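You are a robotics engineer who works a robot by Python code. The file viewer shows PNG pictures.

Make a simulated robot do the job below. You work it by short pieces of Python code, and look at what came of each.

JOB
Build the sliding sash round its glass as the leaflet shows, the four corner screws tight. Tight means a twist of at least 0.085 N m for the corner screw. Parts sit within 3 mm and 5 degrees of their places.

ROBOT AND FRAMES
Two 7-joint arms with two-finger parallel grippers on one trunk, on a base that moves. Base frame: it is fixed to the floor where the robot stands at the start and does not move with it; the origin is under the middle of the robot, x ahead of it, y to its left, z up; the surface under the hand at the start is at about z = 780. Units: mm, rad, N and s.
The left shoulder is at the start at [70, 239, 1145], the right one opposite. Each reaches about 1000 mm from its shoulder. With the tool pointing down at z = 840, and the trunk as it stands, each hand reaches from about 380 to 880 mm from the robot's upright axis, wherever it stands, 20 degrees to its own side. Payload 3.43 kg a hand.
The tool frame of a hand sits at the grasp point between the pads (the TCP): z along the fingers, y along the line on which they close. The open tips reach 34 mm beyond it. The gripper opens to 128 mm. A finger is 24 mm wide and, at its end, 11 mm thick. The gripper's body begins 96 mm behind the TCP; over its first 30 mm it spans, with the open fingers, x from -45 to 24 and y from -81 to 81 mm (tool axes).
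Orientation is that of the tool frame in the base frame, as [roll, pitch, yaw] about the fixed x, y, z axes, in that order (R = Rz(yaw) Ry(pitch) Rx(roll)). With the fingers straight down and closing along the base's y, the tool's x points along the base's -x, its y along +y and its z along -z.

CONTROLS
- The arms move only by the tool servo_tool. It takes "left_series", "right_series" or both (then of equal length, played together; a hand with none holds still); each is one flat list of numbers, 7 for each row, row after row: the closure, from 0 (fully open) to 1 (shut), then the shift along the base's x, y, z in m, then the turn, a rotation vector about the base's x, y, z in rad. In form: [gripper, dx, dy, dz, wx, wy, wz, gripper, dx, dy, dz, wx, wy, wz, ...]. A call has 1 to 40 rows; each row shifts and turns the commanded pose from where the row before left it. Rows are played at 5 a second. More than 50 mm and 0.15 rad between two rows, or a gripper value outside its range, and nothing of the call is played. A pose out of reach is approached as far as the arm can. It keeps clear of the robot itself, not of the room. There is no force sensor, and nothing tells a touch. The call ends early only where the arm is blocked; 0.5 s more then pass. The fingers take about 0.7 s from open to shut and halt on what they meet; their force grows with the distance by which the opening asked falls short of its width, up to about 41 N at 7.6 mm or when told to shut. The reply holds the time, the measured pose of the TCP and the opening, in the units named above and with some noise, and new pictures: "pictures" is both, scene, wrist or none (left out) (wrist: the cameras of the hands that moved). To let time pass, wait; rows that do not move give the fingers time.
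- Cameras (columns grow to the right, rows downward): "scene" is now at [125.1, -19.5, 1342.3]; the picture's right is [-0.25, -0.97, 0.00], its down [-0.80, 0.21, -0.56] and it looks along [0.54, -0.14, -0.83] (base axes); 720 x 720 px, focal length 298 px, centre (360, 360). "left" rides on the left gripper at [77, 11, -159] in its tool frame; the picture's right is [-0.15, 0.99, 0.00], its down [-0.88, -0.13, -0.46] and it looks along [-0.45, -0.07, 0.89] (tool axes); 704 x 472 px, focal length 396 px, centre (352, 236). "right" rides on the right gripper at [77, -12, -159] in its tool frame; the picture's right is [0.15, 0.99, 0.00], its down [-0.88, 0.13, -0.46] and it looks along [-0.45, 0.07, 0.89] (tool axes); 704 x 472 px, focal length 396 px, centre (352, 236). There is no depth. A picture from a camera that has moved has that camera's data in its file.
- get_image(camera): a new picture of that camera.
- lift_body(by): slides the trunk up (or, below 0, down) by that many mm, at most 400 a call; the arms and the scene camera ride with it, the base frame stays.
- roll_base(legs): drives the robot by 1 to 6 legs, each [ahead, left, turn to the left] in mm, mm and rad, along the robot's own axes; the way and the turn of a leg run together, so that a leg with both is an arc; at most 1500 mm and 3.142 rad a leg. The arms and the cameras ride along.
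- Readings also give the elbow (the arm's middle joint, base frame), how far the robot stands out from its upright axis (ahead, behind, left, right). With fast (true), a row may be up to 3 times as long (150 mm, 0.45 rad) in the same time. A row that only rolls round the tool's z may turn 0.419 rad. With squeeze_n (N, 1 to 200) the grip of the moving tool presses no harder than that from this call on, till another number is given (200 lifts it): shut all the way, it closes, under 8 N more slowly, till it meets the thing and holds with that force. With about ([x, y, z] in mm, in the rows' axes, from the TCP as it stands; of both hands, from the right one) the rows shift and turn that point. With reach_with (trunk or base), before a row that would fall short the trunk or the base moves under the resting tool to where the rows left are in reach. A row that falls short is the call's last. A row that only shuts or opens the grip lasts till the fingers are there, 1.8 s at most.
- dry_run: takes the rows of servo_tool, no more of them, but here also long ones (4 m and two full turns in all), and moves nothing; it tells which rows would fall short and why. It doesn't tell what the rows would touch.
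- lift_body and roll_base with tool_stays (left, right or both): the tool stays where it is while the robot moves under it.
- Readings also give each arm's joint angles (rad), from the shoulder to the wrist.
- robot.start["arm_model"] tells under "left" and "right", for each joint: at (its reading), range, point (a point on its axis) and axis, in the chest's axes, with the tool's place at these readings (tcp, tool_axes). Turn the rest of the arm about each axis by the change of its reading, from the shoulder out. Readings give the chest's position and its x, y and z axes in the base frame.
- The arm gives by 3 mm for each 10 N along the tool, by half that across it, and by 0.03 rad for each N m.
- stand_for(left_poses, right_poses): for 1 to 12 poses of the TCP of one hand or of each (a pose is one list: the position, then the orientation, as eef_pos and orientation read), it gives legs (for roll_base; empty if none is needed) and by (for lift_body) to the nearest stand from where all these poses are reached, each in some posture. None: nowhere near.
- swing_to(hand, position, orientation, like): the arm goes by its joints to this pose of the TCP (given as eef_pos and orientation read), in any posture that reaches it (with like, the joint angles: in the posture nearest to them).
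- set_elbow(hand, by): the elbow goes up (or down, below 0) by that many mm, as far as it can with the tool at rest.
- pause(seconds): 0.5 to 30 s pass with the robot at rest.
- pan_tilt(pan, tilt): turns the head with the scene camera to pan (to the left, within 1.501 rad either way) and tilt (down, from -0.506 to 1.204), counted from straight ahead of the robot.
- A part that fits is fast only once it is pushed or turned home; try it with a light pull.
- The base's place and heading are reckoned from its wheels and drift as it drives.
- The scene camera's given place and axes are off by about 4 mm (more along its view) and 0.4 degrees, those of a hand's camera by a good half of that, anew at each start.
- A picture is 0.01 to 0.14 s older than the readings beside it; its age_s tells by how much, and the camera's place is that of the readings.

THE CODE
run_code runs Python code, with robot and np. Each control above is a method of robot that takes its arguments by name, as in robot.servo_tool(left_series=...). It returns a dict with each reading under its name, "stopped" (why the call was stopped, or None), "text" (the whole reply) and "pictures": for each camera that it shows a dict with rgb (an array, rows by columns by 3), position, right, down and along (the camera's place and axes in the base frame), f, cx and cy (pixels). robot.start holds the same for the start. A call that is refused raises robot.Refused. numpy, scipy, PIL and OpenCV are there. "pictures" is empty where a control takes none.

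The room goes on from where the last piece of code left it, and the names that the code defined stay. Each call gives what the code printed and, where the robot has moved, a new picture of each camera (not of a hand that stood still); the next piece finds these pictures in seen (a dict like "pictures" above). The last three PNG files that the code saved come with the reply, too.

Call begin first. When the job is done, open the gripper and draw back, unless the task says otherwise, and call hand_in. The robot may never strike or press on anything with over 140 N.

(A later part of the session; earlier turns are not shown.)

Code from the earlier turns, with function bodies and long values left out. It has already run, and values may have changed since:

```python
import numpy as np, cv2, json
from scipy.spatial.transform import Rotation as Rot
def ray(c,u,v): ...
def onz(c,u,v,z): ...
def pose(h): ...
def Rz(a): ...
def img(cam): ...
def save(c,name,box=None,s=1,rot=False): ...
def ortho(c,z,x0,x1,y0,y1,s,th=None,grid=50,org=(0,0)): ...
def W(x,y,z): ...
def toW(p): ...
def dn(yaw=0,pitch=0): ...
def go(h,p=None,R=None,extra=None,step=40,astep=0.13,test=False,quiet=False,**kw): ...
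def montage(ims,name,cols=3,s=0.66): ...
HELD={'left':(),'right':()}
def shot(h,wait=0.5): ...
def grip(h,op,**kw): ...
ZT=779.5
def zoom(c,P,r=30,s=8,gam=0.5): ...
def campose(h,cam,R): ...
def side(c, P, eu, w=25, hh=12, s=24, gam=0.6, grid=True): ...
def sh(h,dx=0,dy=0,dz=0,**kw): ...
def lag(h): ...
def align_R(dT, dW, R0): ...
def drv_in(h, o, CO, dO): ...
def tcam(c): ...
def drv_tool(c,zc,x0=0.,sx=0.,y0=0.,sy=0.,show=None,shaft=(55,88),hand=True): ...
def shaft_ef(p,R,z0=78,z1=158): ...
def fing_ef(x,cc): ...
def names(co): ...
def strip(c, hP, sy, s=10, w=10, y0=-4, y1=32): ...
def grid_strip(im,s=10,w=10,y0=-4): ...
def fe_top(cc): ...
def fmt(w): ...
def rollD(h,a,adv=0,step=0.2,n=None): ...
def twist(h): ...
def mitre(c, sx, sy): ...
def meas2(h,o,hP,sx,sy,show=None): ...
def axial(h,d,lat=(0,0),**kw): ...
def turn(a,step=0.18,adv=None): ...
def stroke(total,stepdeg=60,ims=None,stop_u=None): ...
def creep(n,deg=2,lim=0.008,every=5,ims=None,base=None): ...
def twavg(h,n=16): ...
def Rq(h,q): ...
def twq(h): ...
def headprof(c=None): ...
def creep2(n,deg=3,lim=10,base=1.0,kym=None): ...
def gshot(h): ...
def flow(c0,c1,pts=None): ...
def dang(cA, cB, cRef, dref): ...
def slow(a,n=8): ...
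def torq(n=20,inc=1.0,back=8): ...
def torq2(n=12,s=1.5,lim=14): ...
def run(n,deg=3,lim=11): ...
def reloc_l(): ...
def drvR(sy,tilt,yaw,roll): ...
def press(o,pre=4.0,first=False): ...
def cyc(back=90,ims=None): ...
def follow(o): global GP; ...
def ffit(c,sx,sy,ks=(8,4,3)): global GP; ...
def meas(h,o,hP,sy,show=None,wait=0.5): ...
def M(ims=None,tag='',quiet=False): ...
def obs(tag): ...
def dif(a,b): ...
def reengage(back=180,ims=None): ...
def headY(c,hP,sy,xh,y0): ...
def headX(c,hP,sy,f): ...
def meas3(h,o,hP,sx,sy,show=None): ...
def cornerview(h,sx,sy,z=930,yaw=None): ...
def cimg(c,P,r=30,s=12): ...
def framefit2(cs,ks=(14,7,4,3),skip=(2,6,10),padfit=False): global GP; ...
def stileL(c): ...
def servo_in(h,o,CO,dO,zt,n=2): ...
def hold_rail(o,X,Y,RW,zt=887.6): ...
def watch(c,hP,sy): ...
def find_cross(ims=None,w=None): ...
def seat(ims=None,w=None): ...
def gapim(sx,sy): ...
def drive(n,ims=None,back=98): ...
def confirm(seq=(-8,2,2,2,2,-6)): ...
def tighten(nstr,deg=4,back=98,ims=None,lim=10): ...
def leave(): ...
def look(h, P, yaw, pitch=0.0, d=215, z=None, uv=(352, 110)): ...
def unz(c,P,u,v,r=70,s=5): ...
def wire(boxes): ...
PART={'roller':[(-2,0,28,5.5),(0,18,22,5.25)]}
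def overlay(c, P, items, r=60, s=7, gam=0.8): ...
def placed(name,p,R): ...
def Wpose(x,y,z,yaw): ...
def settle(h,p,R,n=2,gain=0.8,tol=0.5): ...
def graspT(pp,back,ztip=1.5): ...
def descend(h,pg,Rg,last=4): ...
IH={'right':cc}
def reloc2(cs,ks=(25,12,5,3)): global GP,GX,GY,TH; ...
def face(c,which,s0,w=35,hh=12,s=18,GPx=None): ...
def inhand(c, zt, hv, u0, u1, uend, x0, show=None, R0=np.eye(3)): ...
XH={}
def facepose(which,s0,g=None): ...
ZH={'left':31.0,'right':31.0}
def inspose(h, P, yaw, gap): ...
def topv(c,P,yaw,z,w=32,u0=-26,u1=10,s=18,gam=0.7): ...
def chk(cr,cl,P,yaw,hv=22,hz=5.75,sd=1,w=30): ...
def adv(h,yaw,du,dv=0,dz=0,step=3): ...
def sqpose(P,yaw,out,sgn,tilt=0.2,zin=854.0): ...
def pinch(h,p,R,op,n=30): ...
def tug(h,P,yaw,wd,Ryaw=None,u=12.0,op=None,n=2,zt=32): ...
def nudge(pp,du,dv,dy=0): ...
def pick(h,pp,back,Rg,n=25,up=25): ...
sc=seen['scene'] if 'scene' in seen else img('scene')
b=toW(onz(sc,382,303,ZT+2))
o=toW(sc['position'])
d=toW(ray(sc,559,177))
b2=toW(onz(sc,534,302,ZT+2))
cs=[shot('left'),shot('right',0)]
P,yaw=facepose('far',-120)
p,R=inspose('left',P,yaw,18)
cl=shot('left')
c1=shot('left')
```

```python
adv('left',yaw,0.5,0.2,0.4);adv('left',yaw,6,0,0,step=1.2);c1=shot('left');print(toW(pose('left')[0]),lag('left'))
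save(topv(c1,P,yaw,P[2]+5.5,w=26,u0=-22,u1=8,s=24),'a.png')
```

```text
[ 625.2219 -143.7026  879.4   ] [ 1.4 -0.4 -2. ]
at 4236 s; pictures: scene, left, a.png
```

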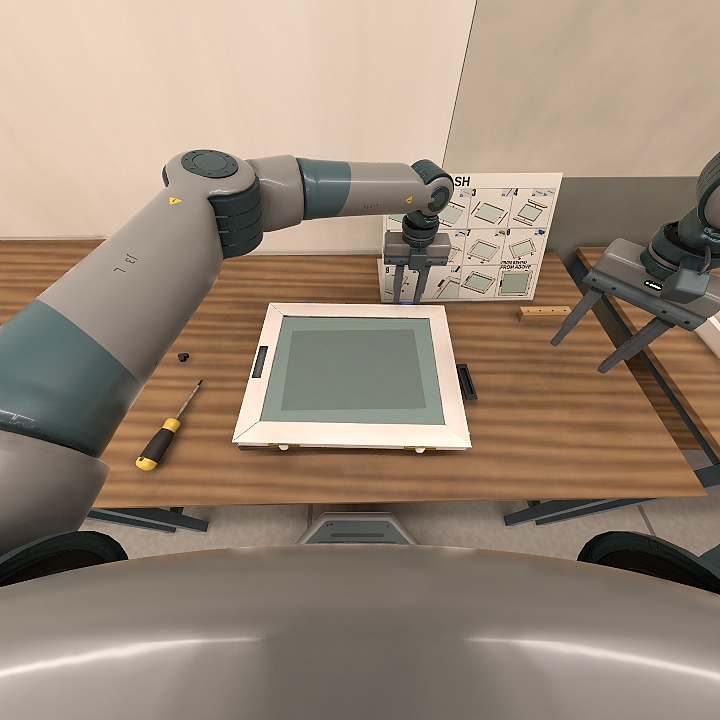

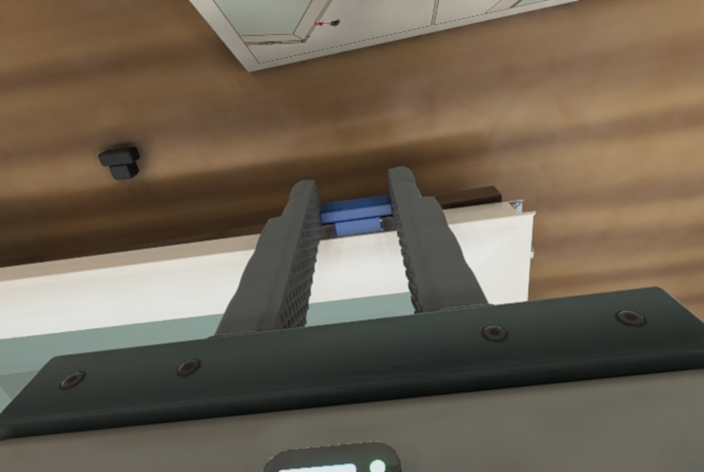

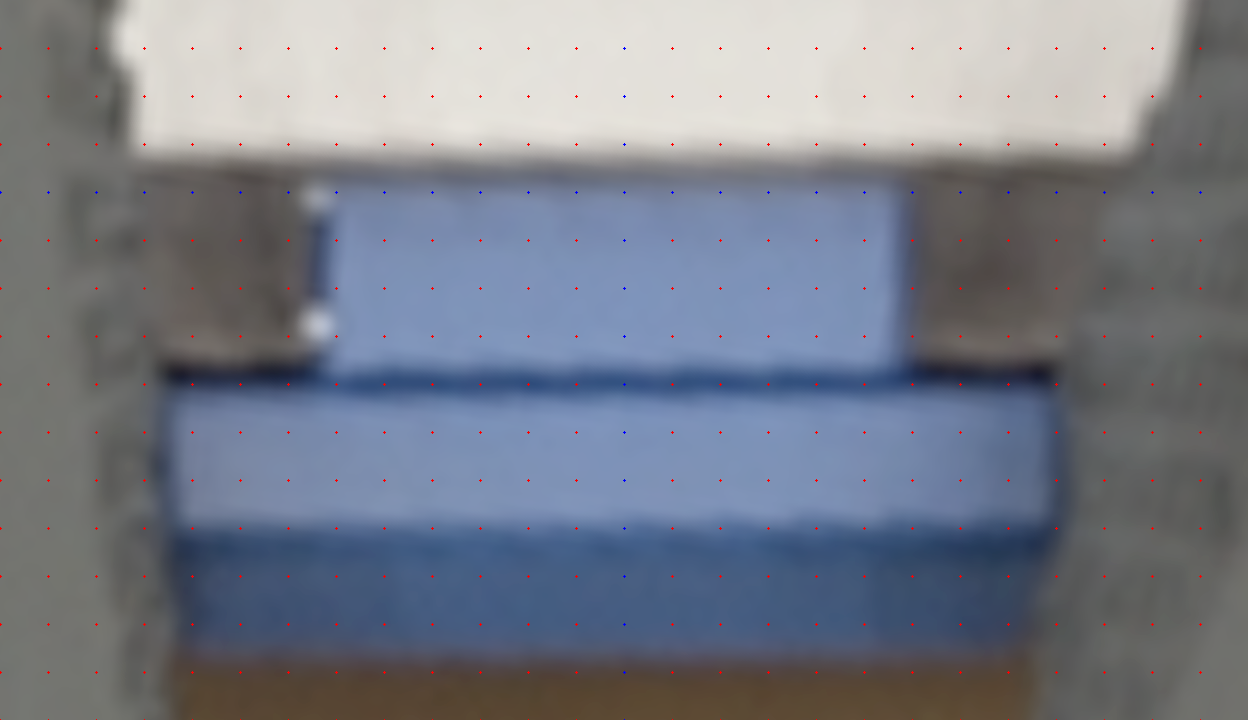

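```python
adv('left',yaw,6.3,0,0,step=1.5);c1=shot('left');print(toW(pose('left')[0]),lag('left'))
grip('left',50,squeeze_n=200);HELD['left']=();adv('left',yaw,-10,step=8);c2=shot('left')
montage([topv(c,P,yaw,P[2]+5.5,w=26,u0=-16,u1=8,s=16) for c in (c1,c2)],'a.png',cols=2,s=1)
sh('left',0,0,45,quiet=True);grip('left',63)
p,R=sqpose(P,yaw,7,-1);print(toW(p))
go('left',p+W(0,0,38),R,extra=0);settle('left',p+W(0,0,25),R,n=1)
framefit2([shot('left'),shot('right',0)],ks=(6,4,3),skip=())
```

```text
[ 618.3121 -143.5155  878.1   ] [ 0.7 -0.4 -3.3]
[ 597.2836 -141.6655  883.2446]
left W [ 597.7 -142.3  918.3] err [ 0.5 -0.6 -2.9] [ 0.001 -0.002 -0.002] q [ 1.57 -0.09 -1.63  1.02 -1.37  1.61 -0.49] t 4244.3
left W [ 597.2 -141.   909.8] err [-0.   0.7  1.6] [ 0.003 -0.002 -0.002]
fit [441.1056 -15.1867  -0.0391] +- [0.146 0.076 0.001] res 0.47 [(0, 1, 13), (0, 5, 12), (0, 8, 23), (0, 9, 12), (1, 0, 20), (1, 4, 19), (1, 8, 17)]
rel jig [ 1.6126 -1.763  -0.0391]
at 4246 s; pictures: scene, left, a.png
```

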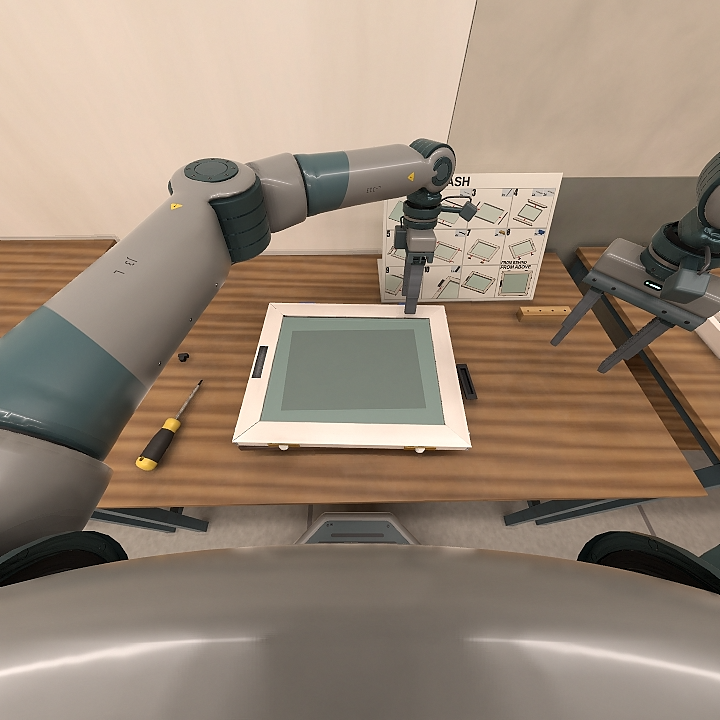

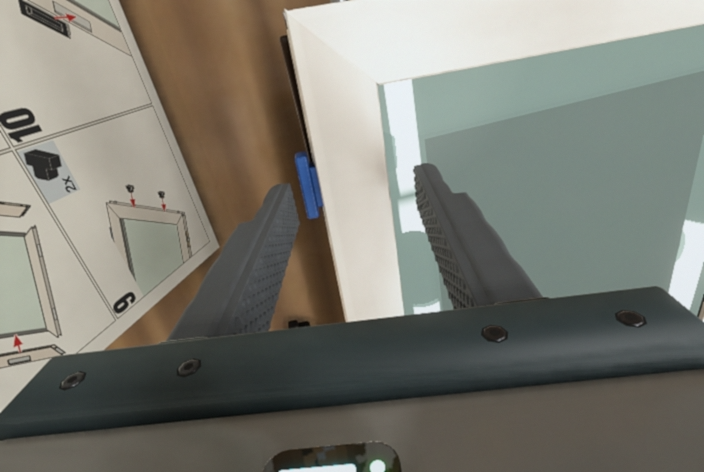

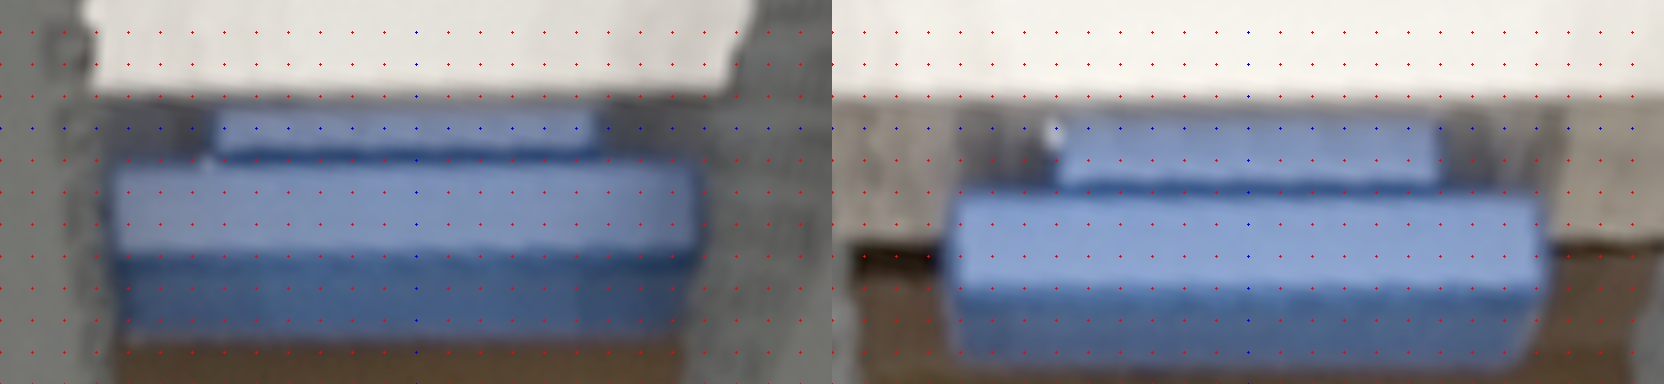

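```python
P,yaw=facepose('far',-120);p,R=sqpose(P,yaw,8,-1)
cc3=pinch('left',p,R,62)
montage([zoom(c,W(*P),r=60,s=4,gam=0.8) for c in cc3],'b.png',cols=3,s=1)
```

```text
left W [ 597.2 -141.9  887.4] err [-0.4 -0.5  0.3] [ 0.003 -0.002 -0.002]
left down [ 597.  -142.   883.5] err [-0.7 -0.6  0.4] [ 0.003 -0.002 -0.002]
open 46.9 46.9 [ 595.8998 -142.308   883.8   ] [-1.6 -0.9 -2.5]
at 4257 s; pictures: scene, b.png
```

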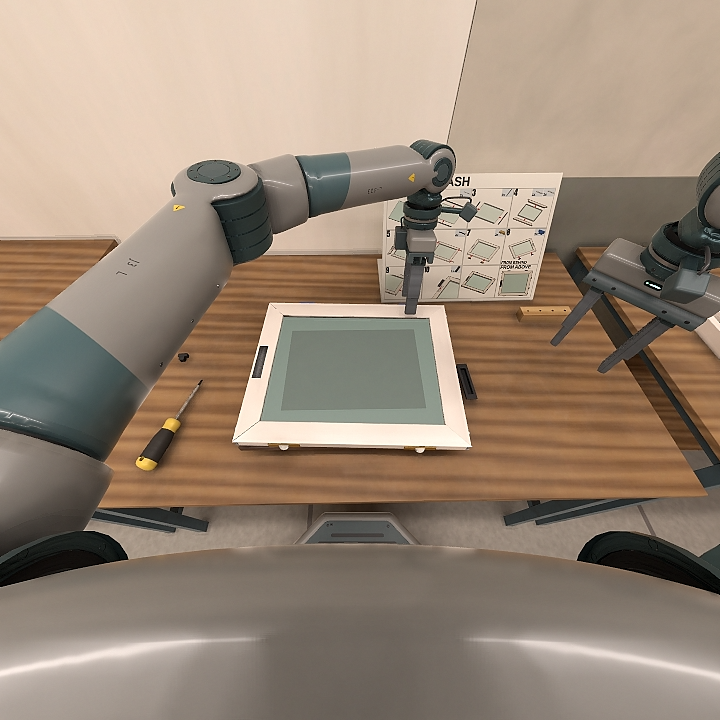

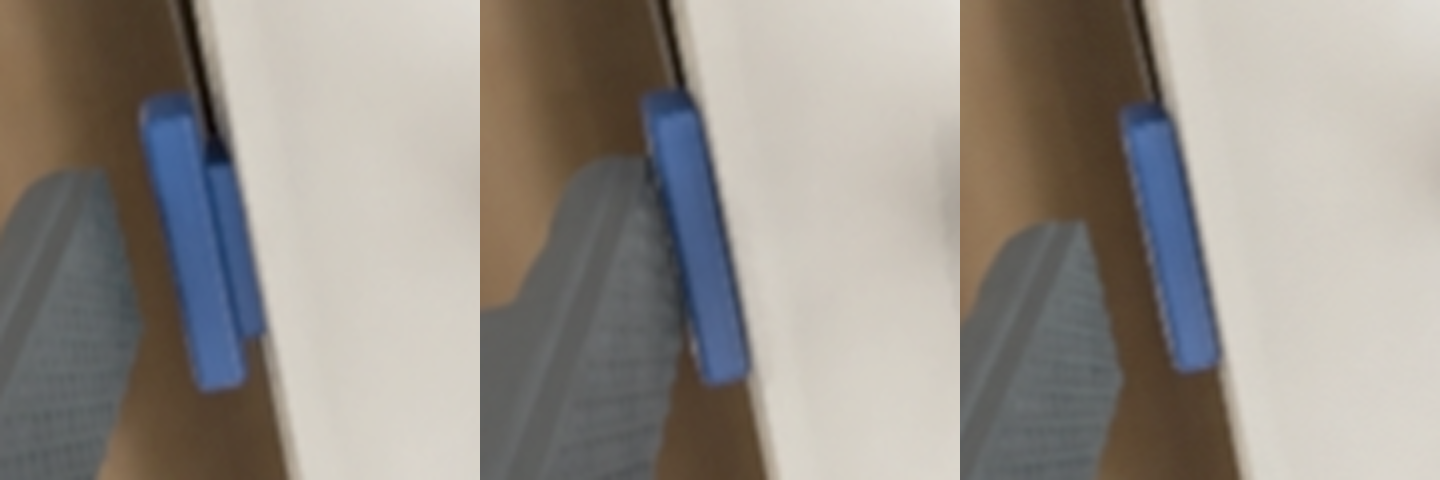

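```python
framefit2([cc3[2],shot('right',0)],ks=(6,4,3),skip=());P,yaw=facepose('far',-120)
tug('left',P,yaw,38,u=13.2)
```

```text
fit [441.6547 -15.534   -0.038 ] +- [0.131 0.058 0.001] res 0.26 [(0, 1, 13), (0, 5, 12), (0, 8, 23), (0, 9, 12), (1, 0, 20), (1, 4, 20), (1, 8, 17)]
rel jig [ 2.1617 -2.1103 -0.038 ]
left W [ 627.  -142.8  879.5] err [ 1.4 -0.2 -1. ] [ 0.002 -0.004  0.006]
held 37.4 [-0.1 -1.1 -4.2]
37.7 [-2.7 -1.2 -3.9]
37.9 [-0.9 -0.  -1.8]
at 4275 s; pictures: scene, left, a.png
```

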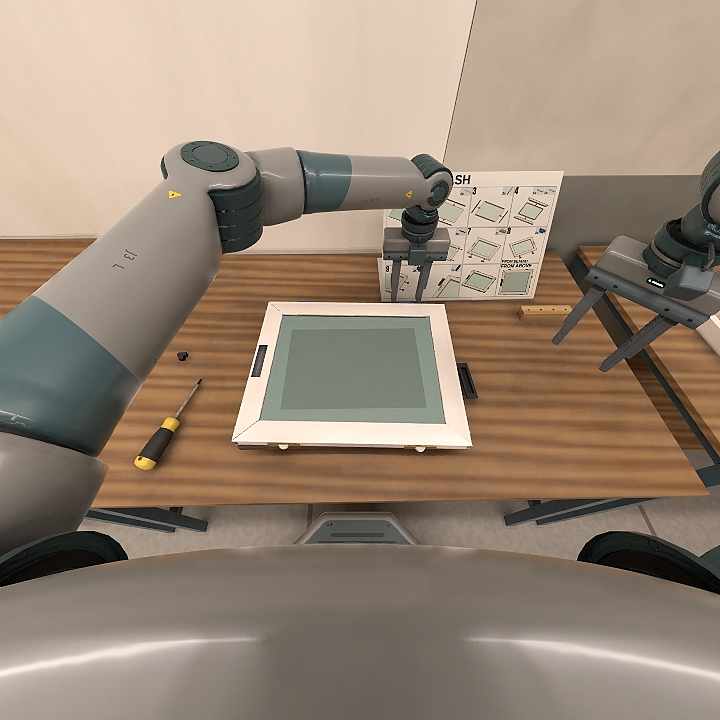

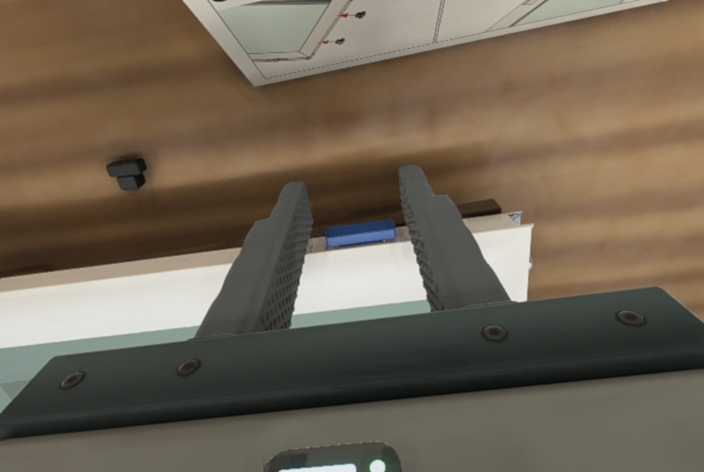

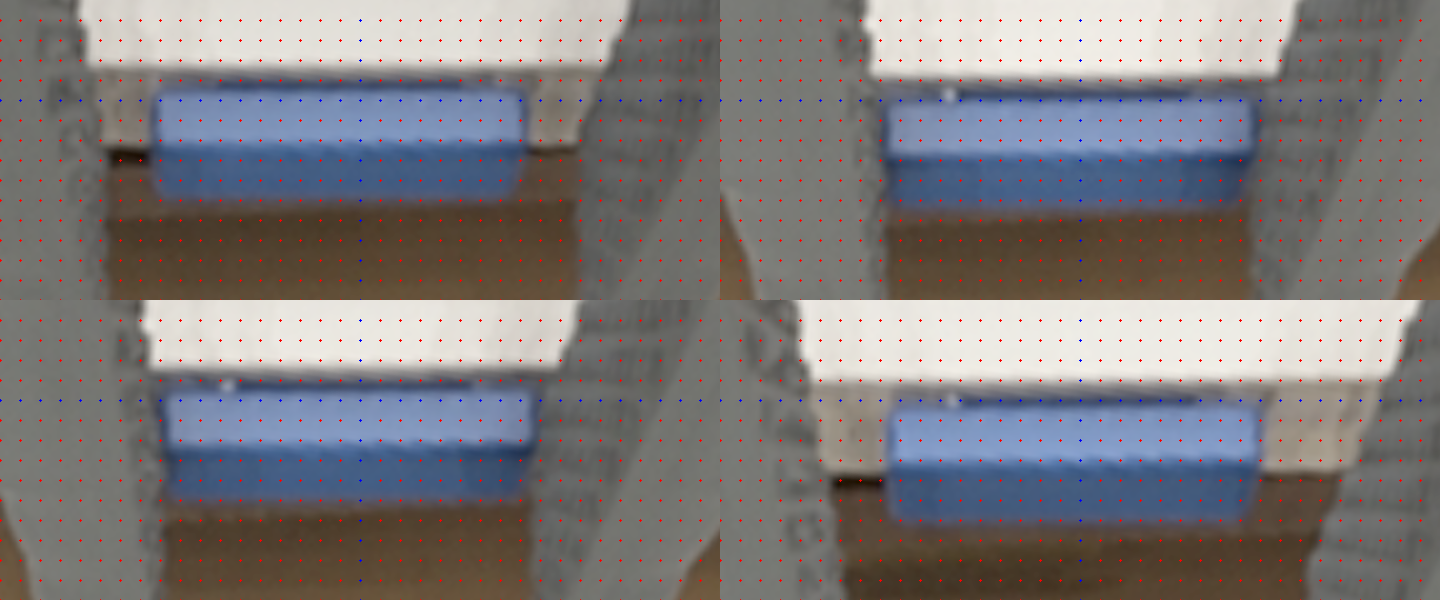

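```python
sh('left',0,0,60,quiet=True);grip('left',60)
go('left',W(645,10,925),dn(np.pi),extra=0,quiet=True);cB1=shot('left')
go('left',W(520,385,900),dn(np.pi),extra=0);cB2=shot('left')
save(np.hstack([ortho(cB1,ZT+13,630,680,-15,35,14,grid=10),ortho(cB2,ZT+13,480,530,370,420,14,grid=10)]),'a.png')
```

```text
left W [519.6 384.4 898.2] err [-0.4 -0.6 -1.8] [0.002 0.001 0.003] q [ 1.72  1.13 -1.87  1.91 -1.57  1.39  0.79] t 4281.5
at 4282 s; pictures: scene, left, a.png
```

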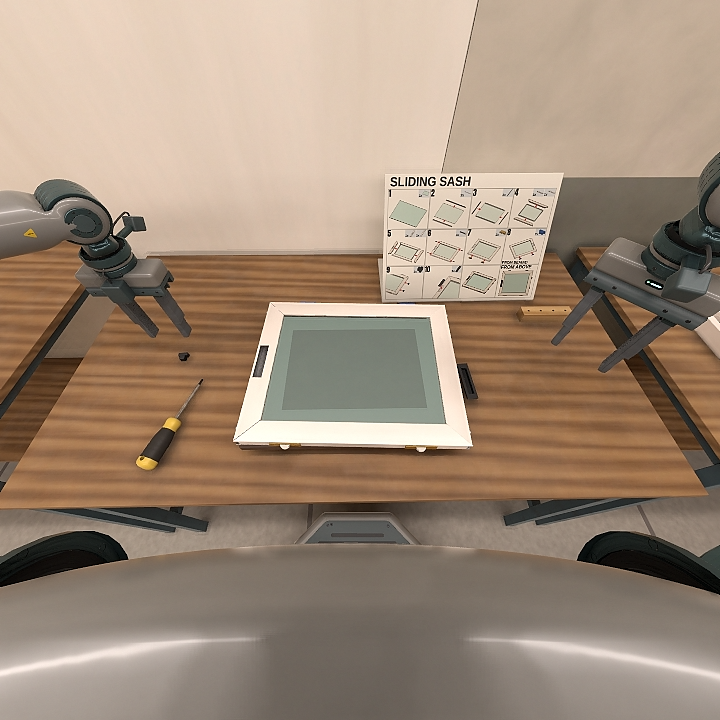

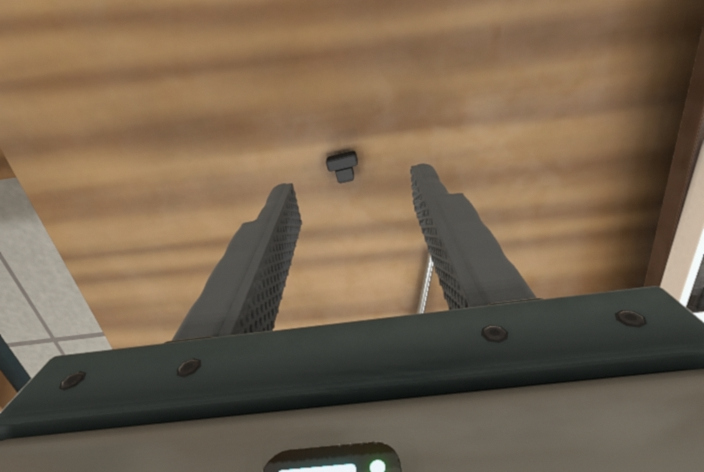

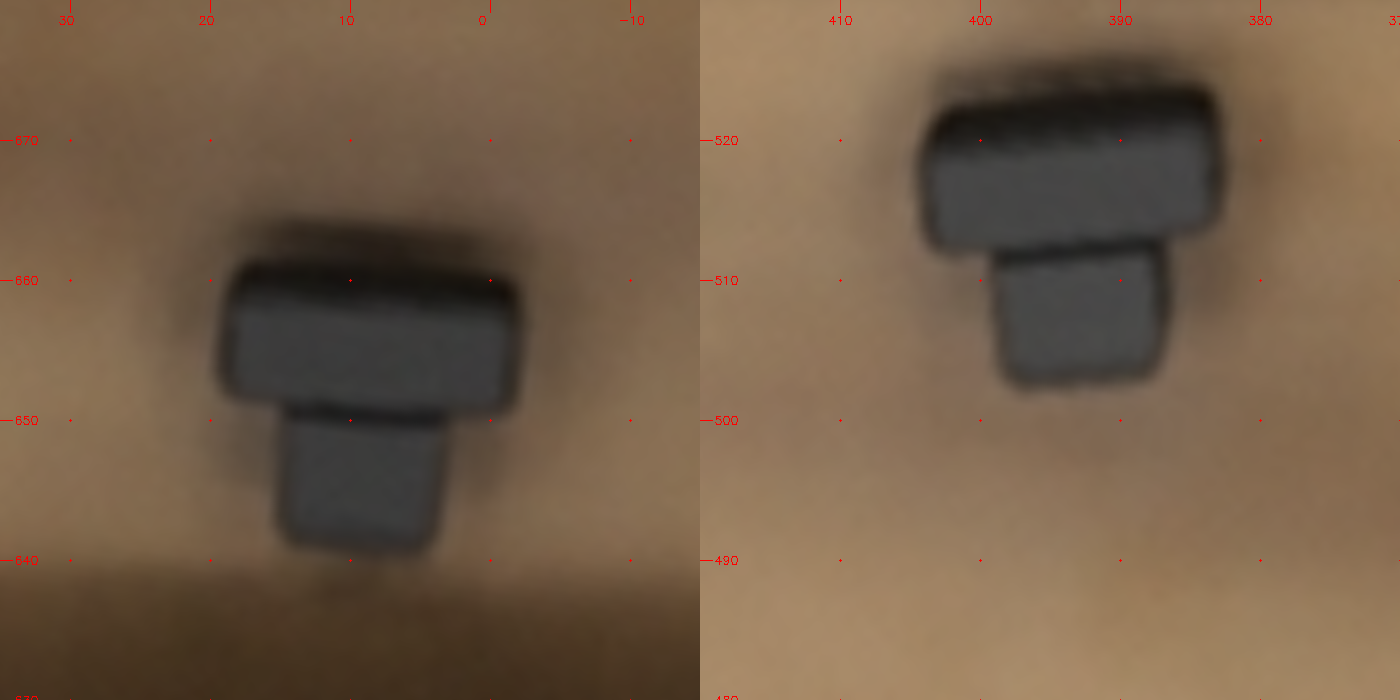

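```python
grip('left',90)
pl,Rl=campose('left',W(512,175,915),dn(np.pi/2+0.08,0.98));print(toW(pl))
go('left',W(500,350,940),dn(np.pi/2,0.5),extra=0,quiet=True)
go('left',pl,Rl,extra=0);c2=shot('left')
B2=[512.2,393.1,ZT+6,np.pi+0.085]
u=Rz(B2[3])@[1,0,0];v=Rz(B2[3])@[0,1,0];Pg=np.array(B2[:3])
save(np.hstack([side(c2,Pg+10.5*v,u,w=16,hh=14,s=24,gam=0.45),side(c2,Pg+6*v,u,w=16,hh=14,s=24,gam=0.45)]),'a.png')
```

```text
[508.8574 351.8515 887.4746]
left W [510.5 350.4 886. ] err [ 1.7 -1.5 -1.5] [-0.002 -0.001 -0.006] q [ 1.74  0.53 -2.27  1.89 -1.76  1.91 -0.13] t 4287.7
at 4288 s; pictures: scene, left, a.png
```

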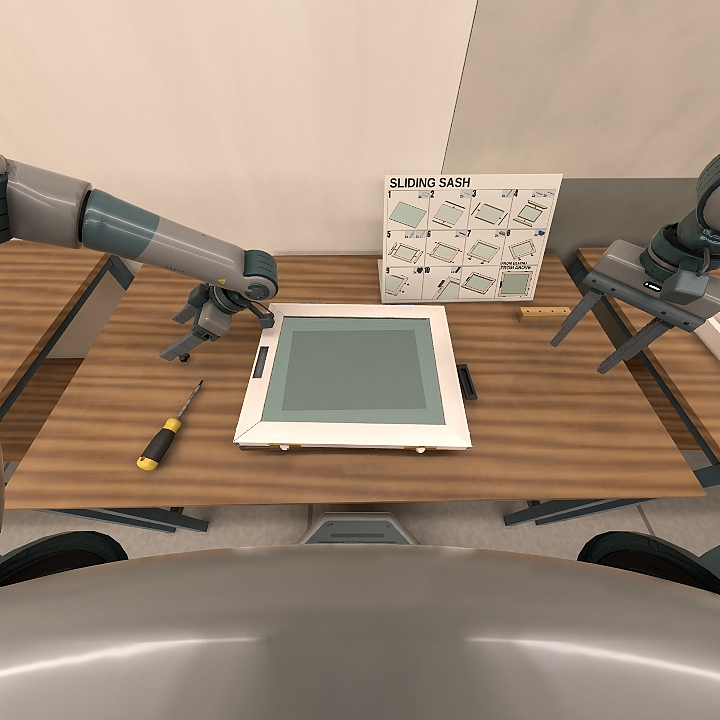

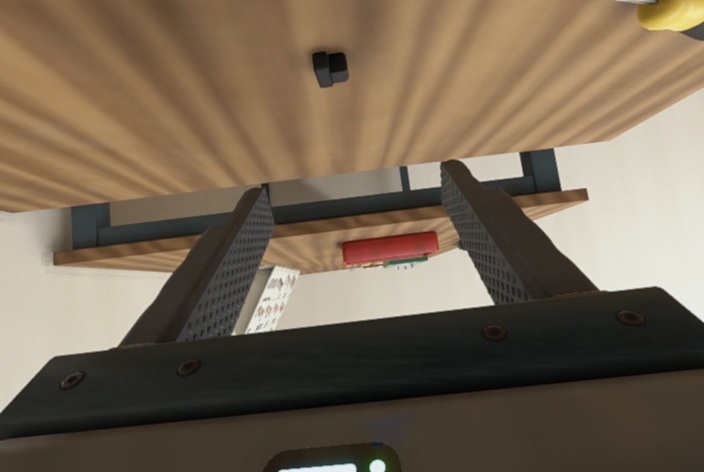

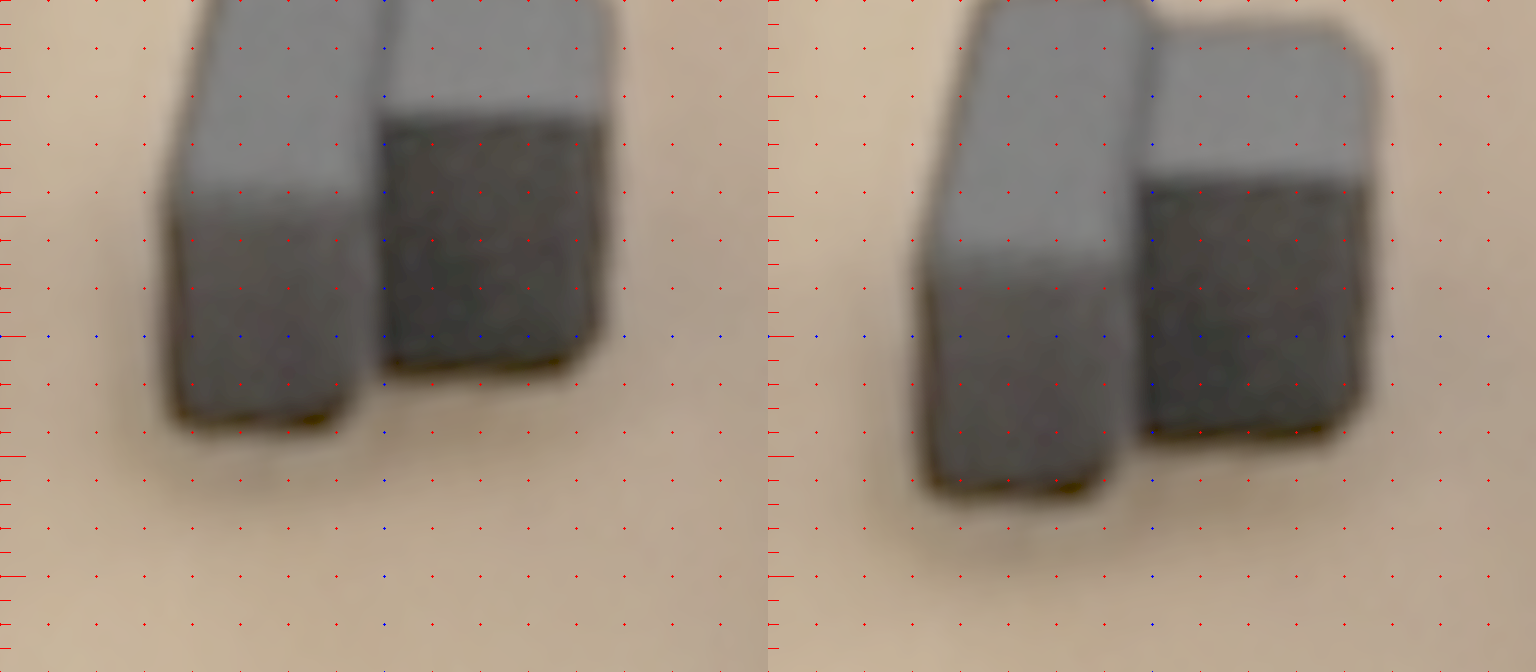

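```python
PART['bumper']=[(-8,0,10.5,5.5),(0,10,6,5.5)]
B2=[511.7,393.1,ZT+5.5,np.pi+0.08]
go('left',W(510,370,930),dn(np.pi/2+0.5,0.3),extra=0,quiet=True);grip('left',34)
Rg=dn(B2[3]);pg=graspT(B2,11)
go('left',pg+W(0,0,70),Rg,extra=0,quiet=True);go('left',pg+W(0,0,25),Rg,extra=0,quiet=True,step=25);settle('left',pg+W(0,0,22),Rg)
c=shot('left');p,R=Wpose(*B2)
save(overlay(c,p,[(placed('bumper',p,R),(255,0,0))],r=45,s=10,gam=0.6),'a.png')
```

```text
left W [523.9 394.2 837.2] err [ 1.3  0.2 -0.5] [-0.004  0.002 -0.006]
at 4298 s; pictures: scene, left, a.png
```

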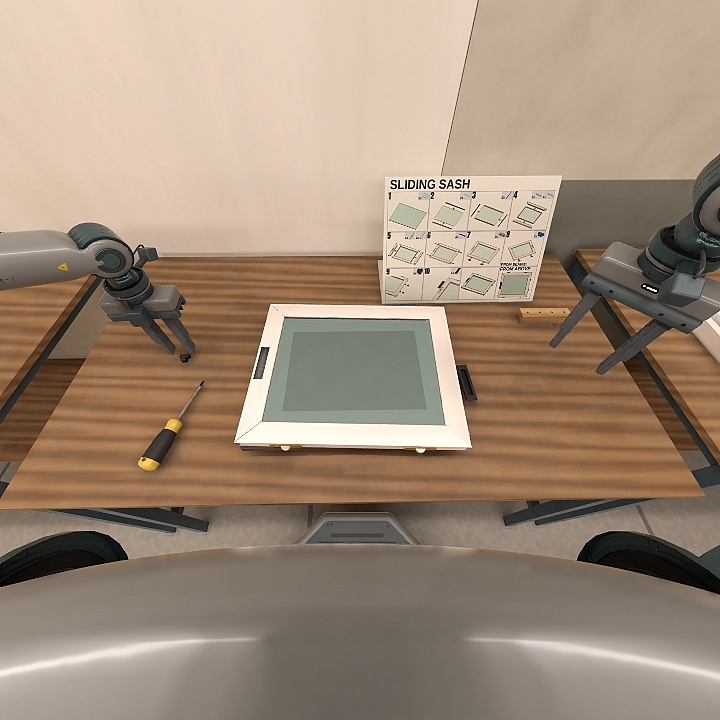

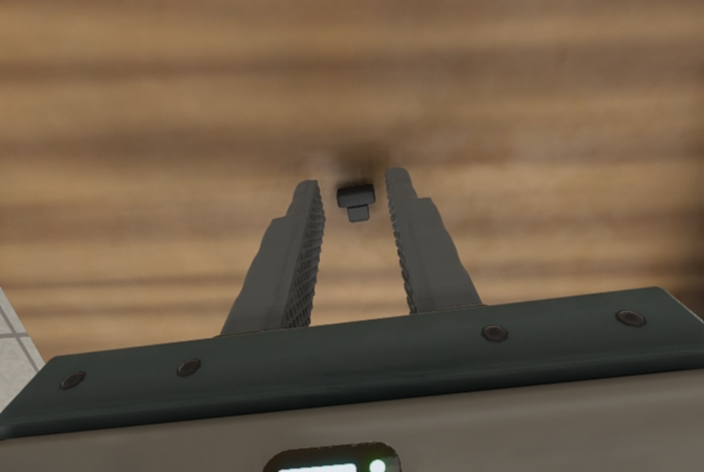

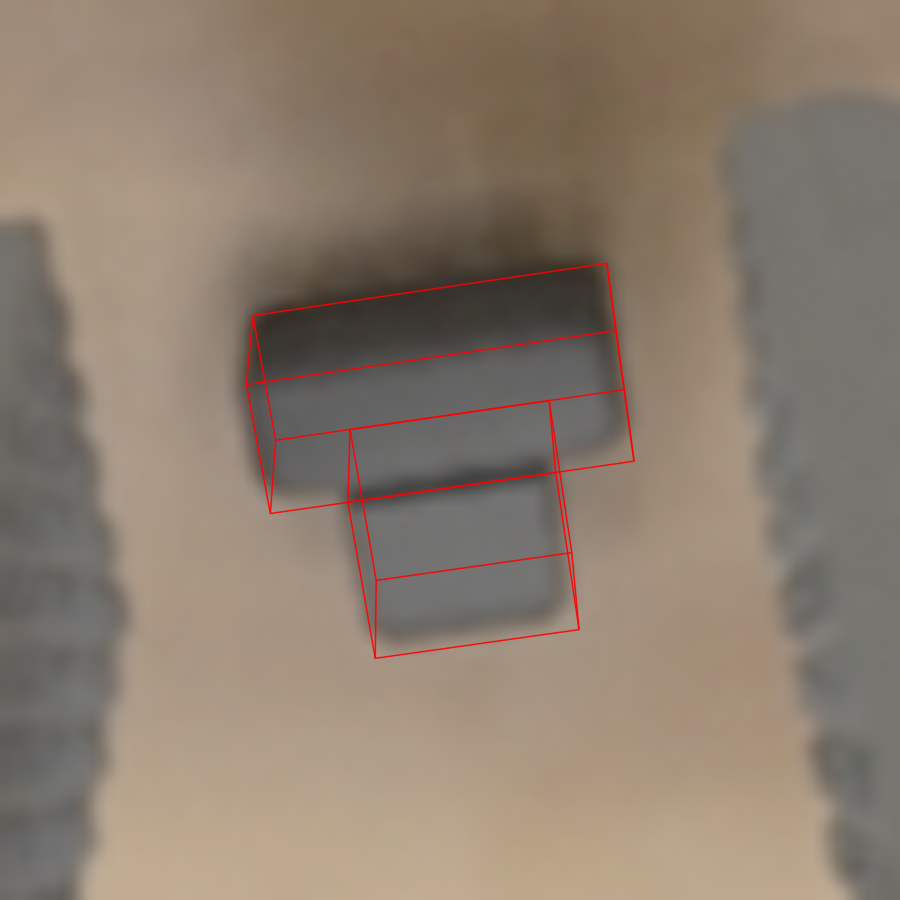

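```python
nudge(B2,-0.3,-0.2)
pick('left',B2,12.3,Rg,n=20)
XH['left']=inhand(IH['left'],ZH['left']-5.5,6,1,8,9.2,[-12.3,0,0])
```

```text
left W [524.7 394.4 821.4] err [0.5 0.1 1.7] [ 0.004 -0.003  0.004]
left down [524.5 393.2 814.4] err [ 0.2 -1.1 -1.3] [ 0.004 -0.003  0.004]
21.3
21.3 [524.4578 393.175  814.6   ] [np.float64(814.4), np.float64(814.6), np.float64(814.6)]
ZH 29.533333333333303
fit [-12.5341   0.0366   0.0184   6.0879] +- [0.094 0.124 0.025 0.059] res 0.06 [(0, 0, 20), (0, 1, 20), (0, 2, 20)]
at 4305 s; pictures: scene, left, a.png
```

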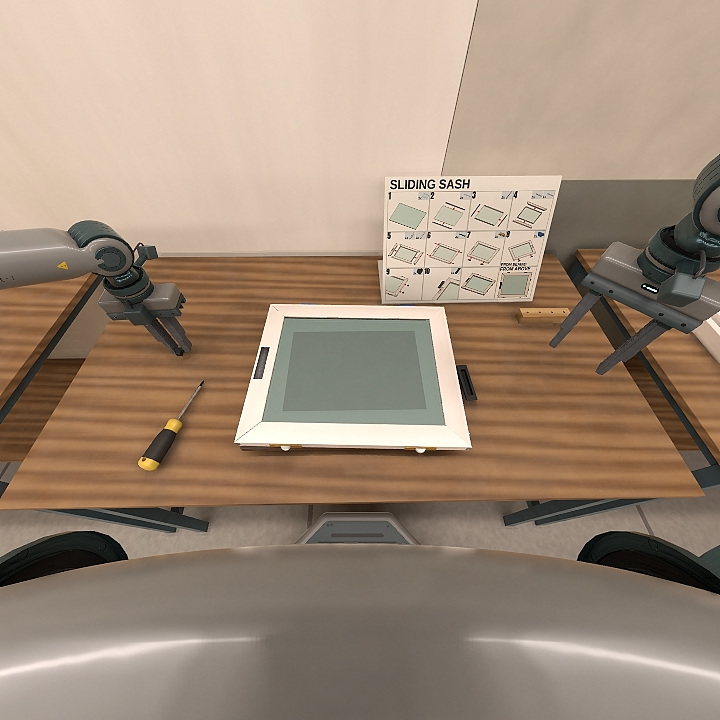

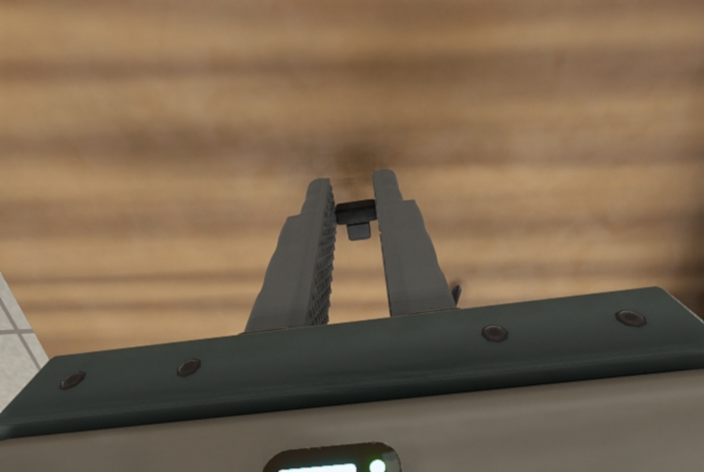

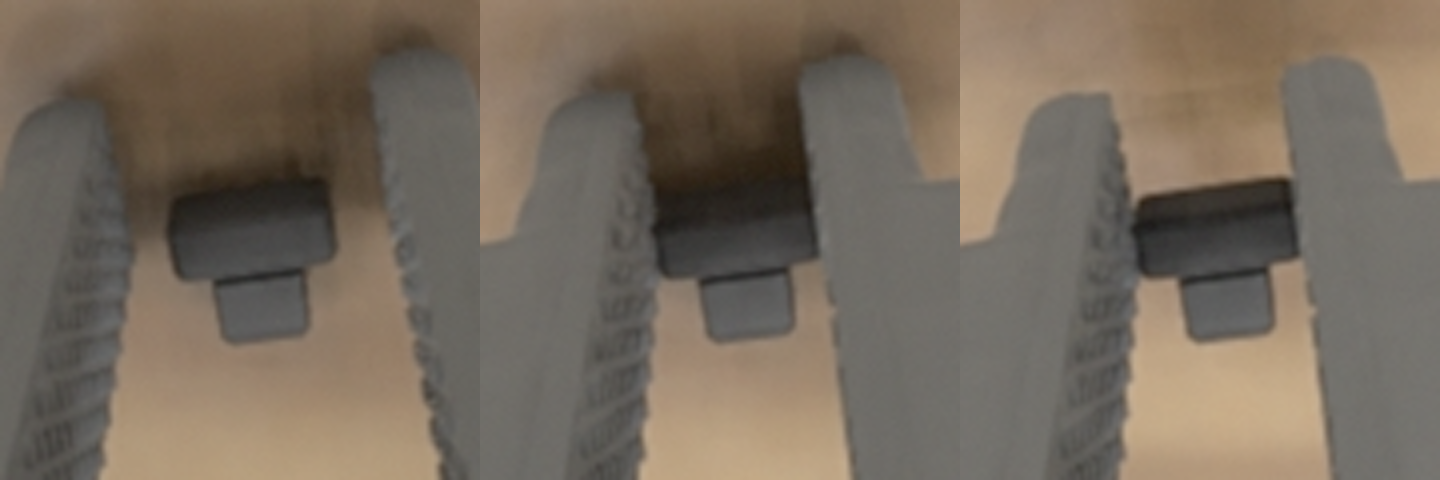

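```python
ZH['left']=29.8;XH['left'][2]=0.005;HELD['left']=([[x,y,z] for x in (-25,-2) for y in (-13,13) for z in (22,37)],)
sh('left',0,0,110,quiet=True)
go('right',W(330,-570,1010),dn(-1.2),extra=0,quiet=True)
go('left',W(450,100,960),dn(np.pi/2),extra=0,quiet=True);cs=[shot('left')]
go('left',W(435,-200,935),dn(np.pi/2,0.25),extra=0);cs.append(shot('left'))
framefit2(cs,ks=(8,4,3),skip=())
save(np.vstack([face(cs[1],'right',-70),face(cs[1],'right',70)]),'a.png')
```

```text
left W [ 434.9 -201.9  933.3] err [-0.1 -1.9 -1.7] [0.001 0.003 0.   ] q [ 1.76 -0.27 -1.8   1.45 -1.32  1.56  0.11] t 4313.7
fit [440.8487 -14.9393  -0.0358] +- [0.112 0.055 0.001] res 0.58 [(0, 1, 15), (0, 2, 15), (0, 3, 12), (1, 0, 30), (1, 1, 13), (1, 3, 12), (1, 4, 30), (1, 8, 24)]
rel jig [ 1.3557 -1.5157 -0.0358]
at 4314 s; pictures: scene, right, left, a.png
```

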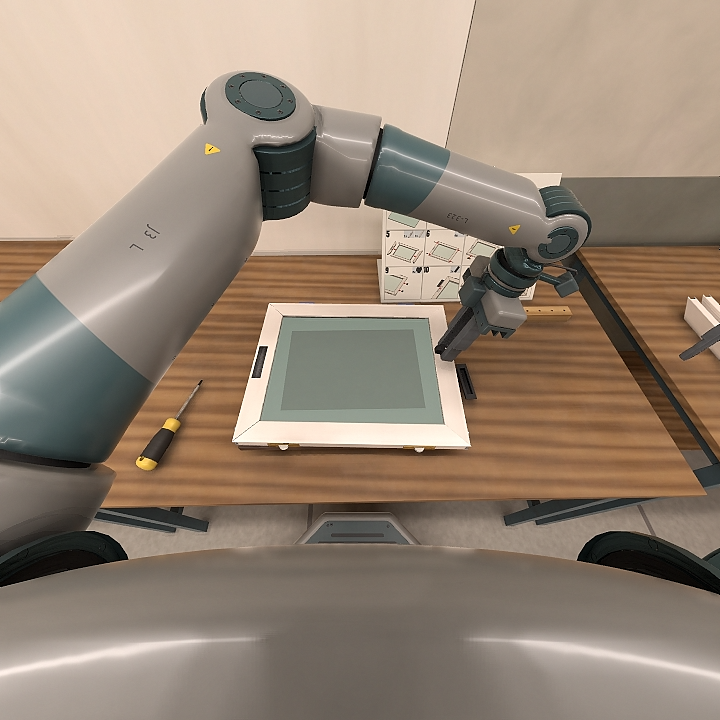

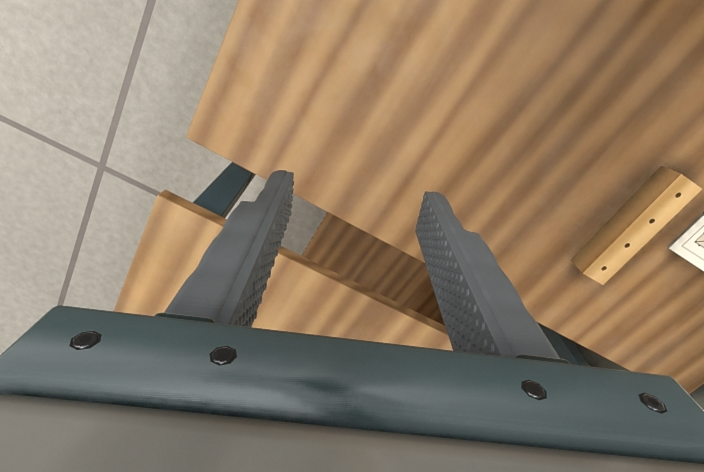

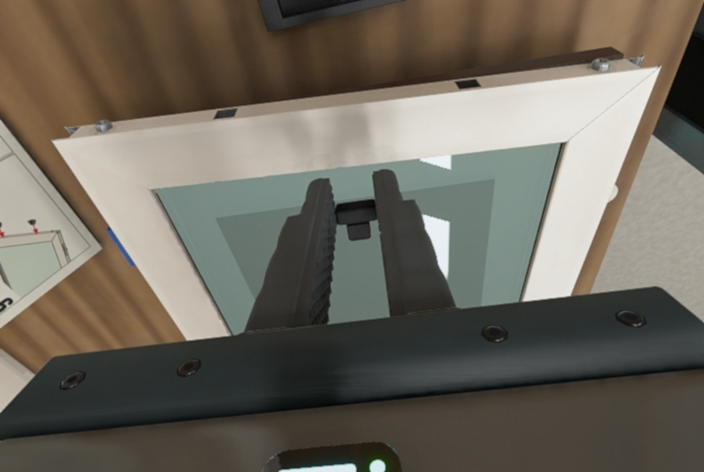

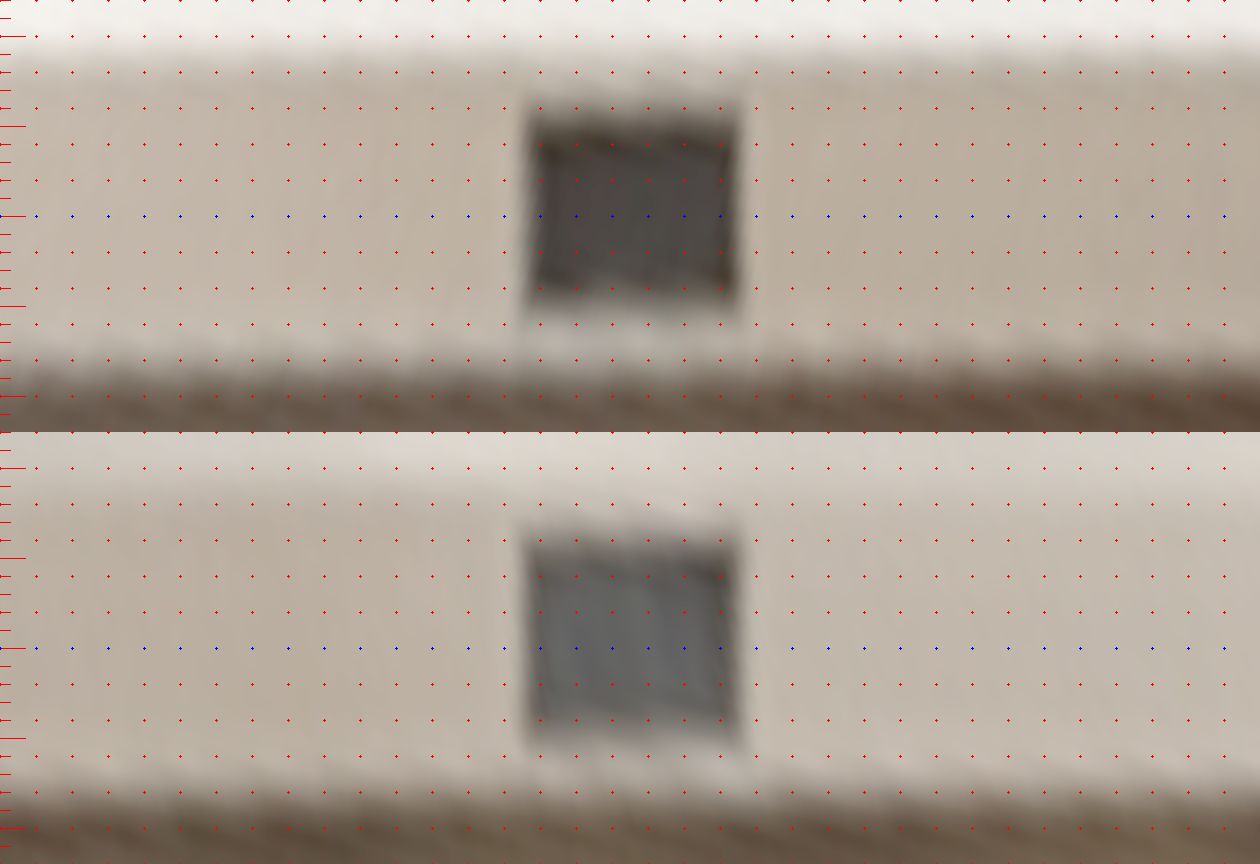

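```python
P,yaw=facepose('right',-70);p,R=inspose('left',P,yaw,16);print(toW(p))
go('left',p+W(0,0,45),R,extra=0,quiet=True);go('left',p,R,step=12,extra=0);settle('left',p,R,n=3)
cl=shot('left');save(topv(cl,P,yaw,P[2]+5.5,w=18,u0=-26,u1=8,s=26,gam=0.55),'a.png')
```

```text
[ 362.4567 -250.7178  878.2592]
left W [ 361.6 -252.   877.3] err [-0.9 -1.3 -1. ] [-0.001  0.003 -0.003] q [ 1.66 -0.29 -1.83  1.64 -1.5   1.28  0.32] t 4317.2
left W [ 363.  -252.   879.2] err [ 0.6 -1.3  0.9] [ 0.001 -0.003 -0.003]
at 4321 s; pictures: scene, left, a.png
```

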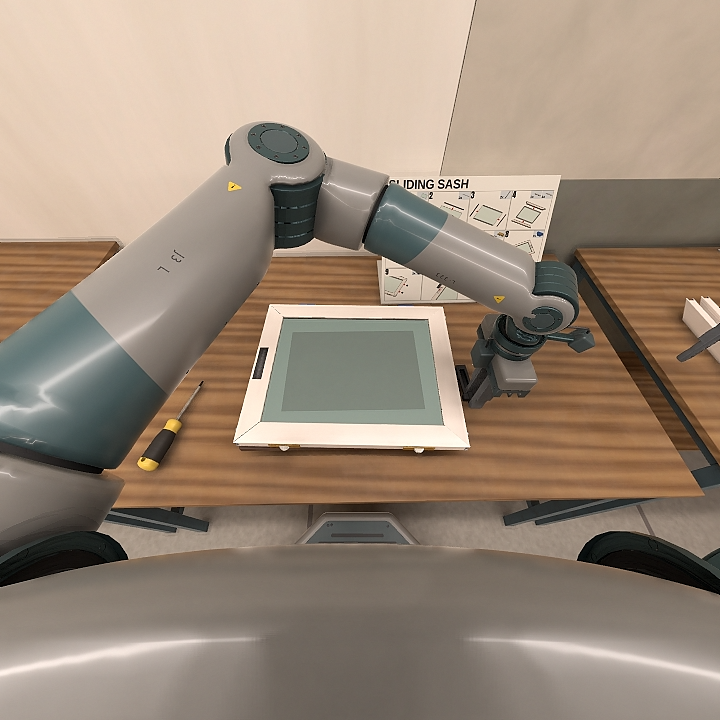

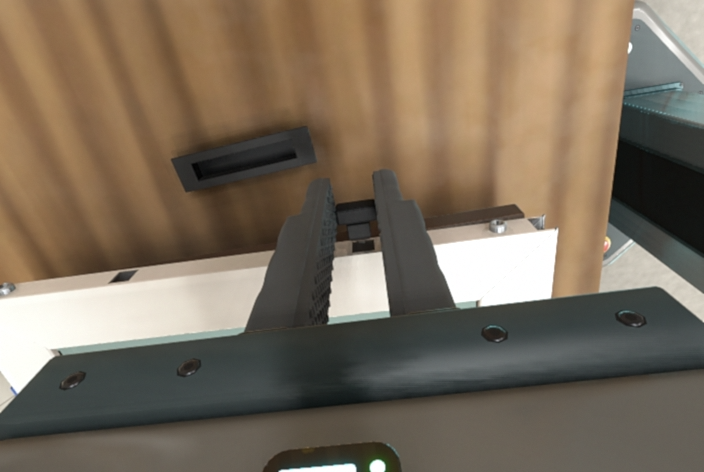

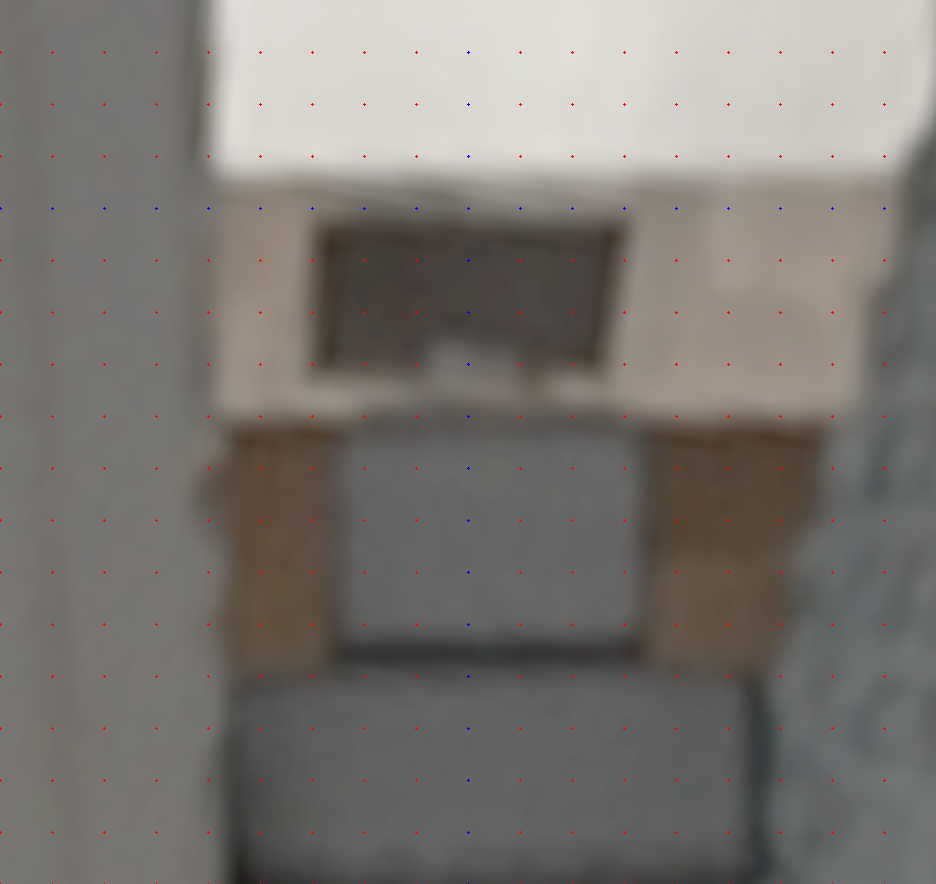

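```python
adv('left',yaw,4.5,0.8,-0.4);c1=shot('left');print(toW(pose('left')[0]),lag('left'))
save(topv(c1,P,yaw,P[2]+5.5,w=18,u0=-22,u1=8,s=26,gam=0.55),'a.png')
```

```text
[ 362.6177 -247.0975  879.2   ] [ 0.2 -1.1 -0.9]
at 4322 s; pictures: scene, left, a.png
```

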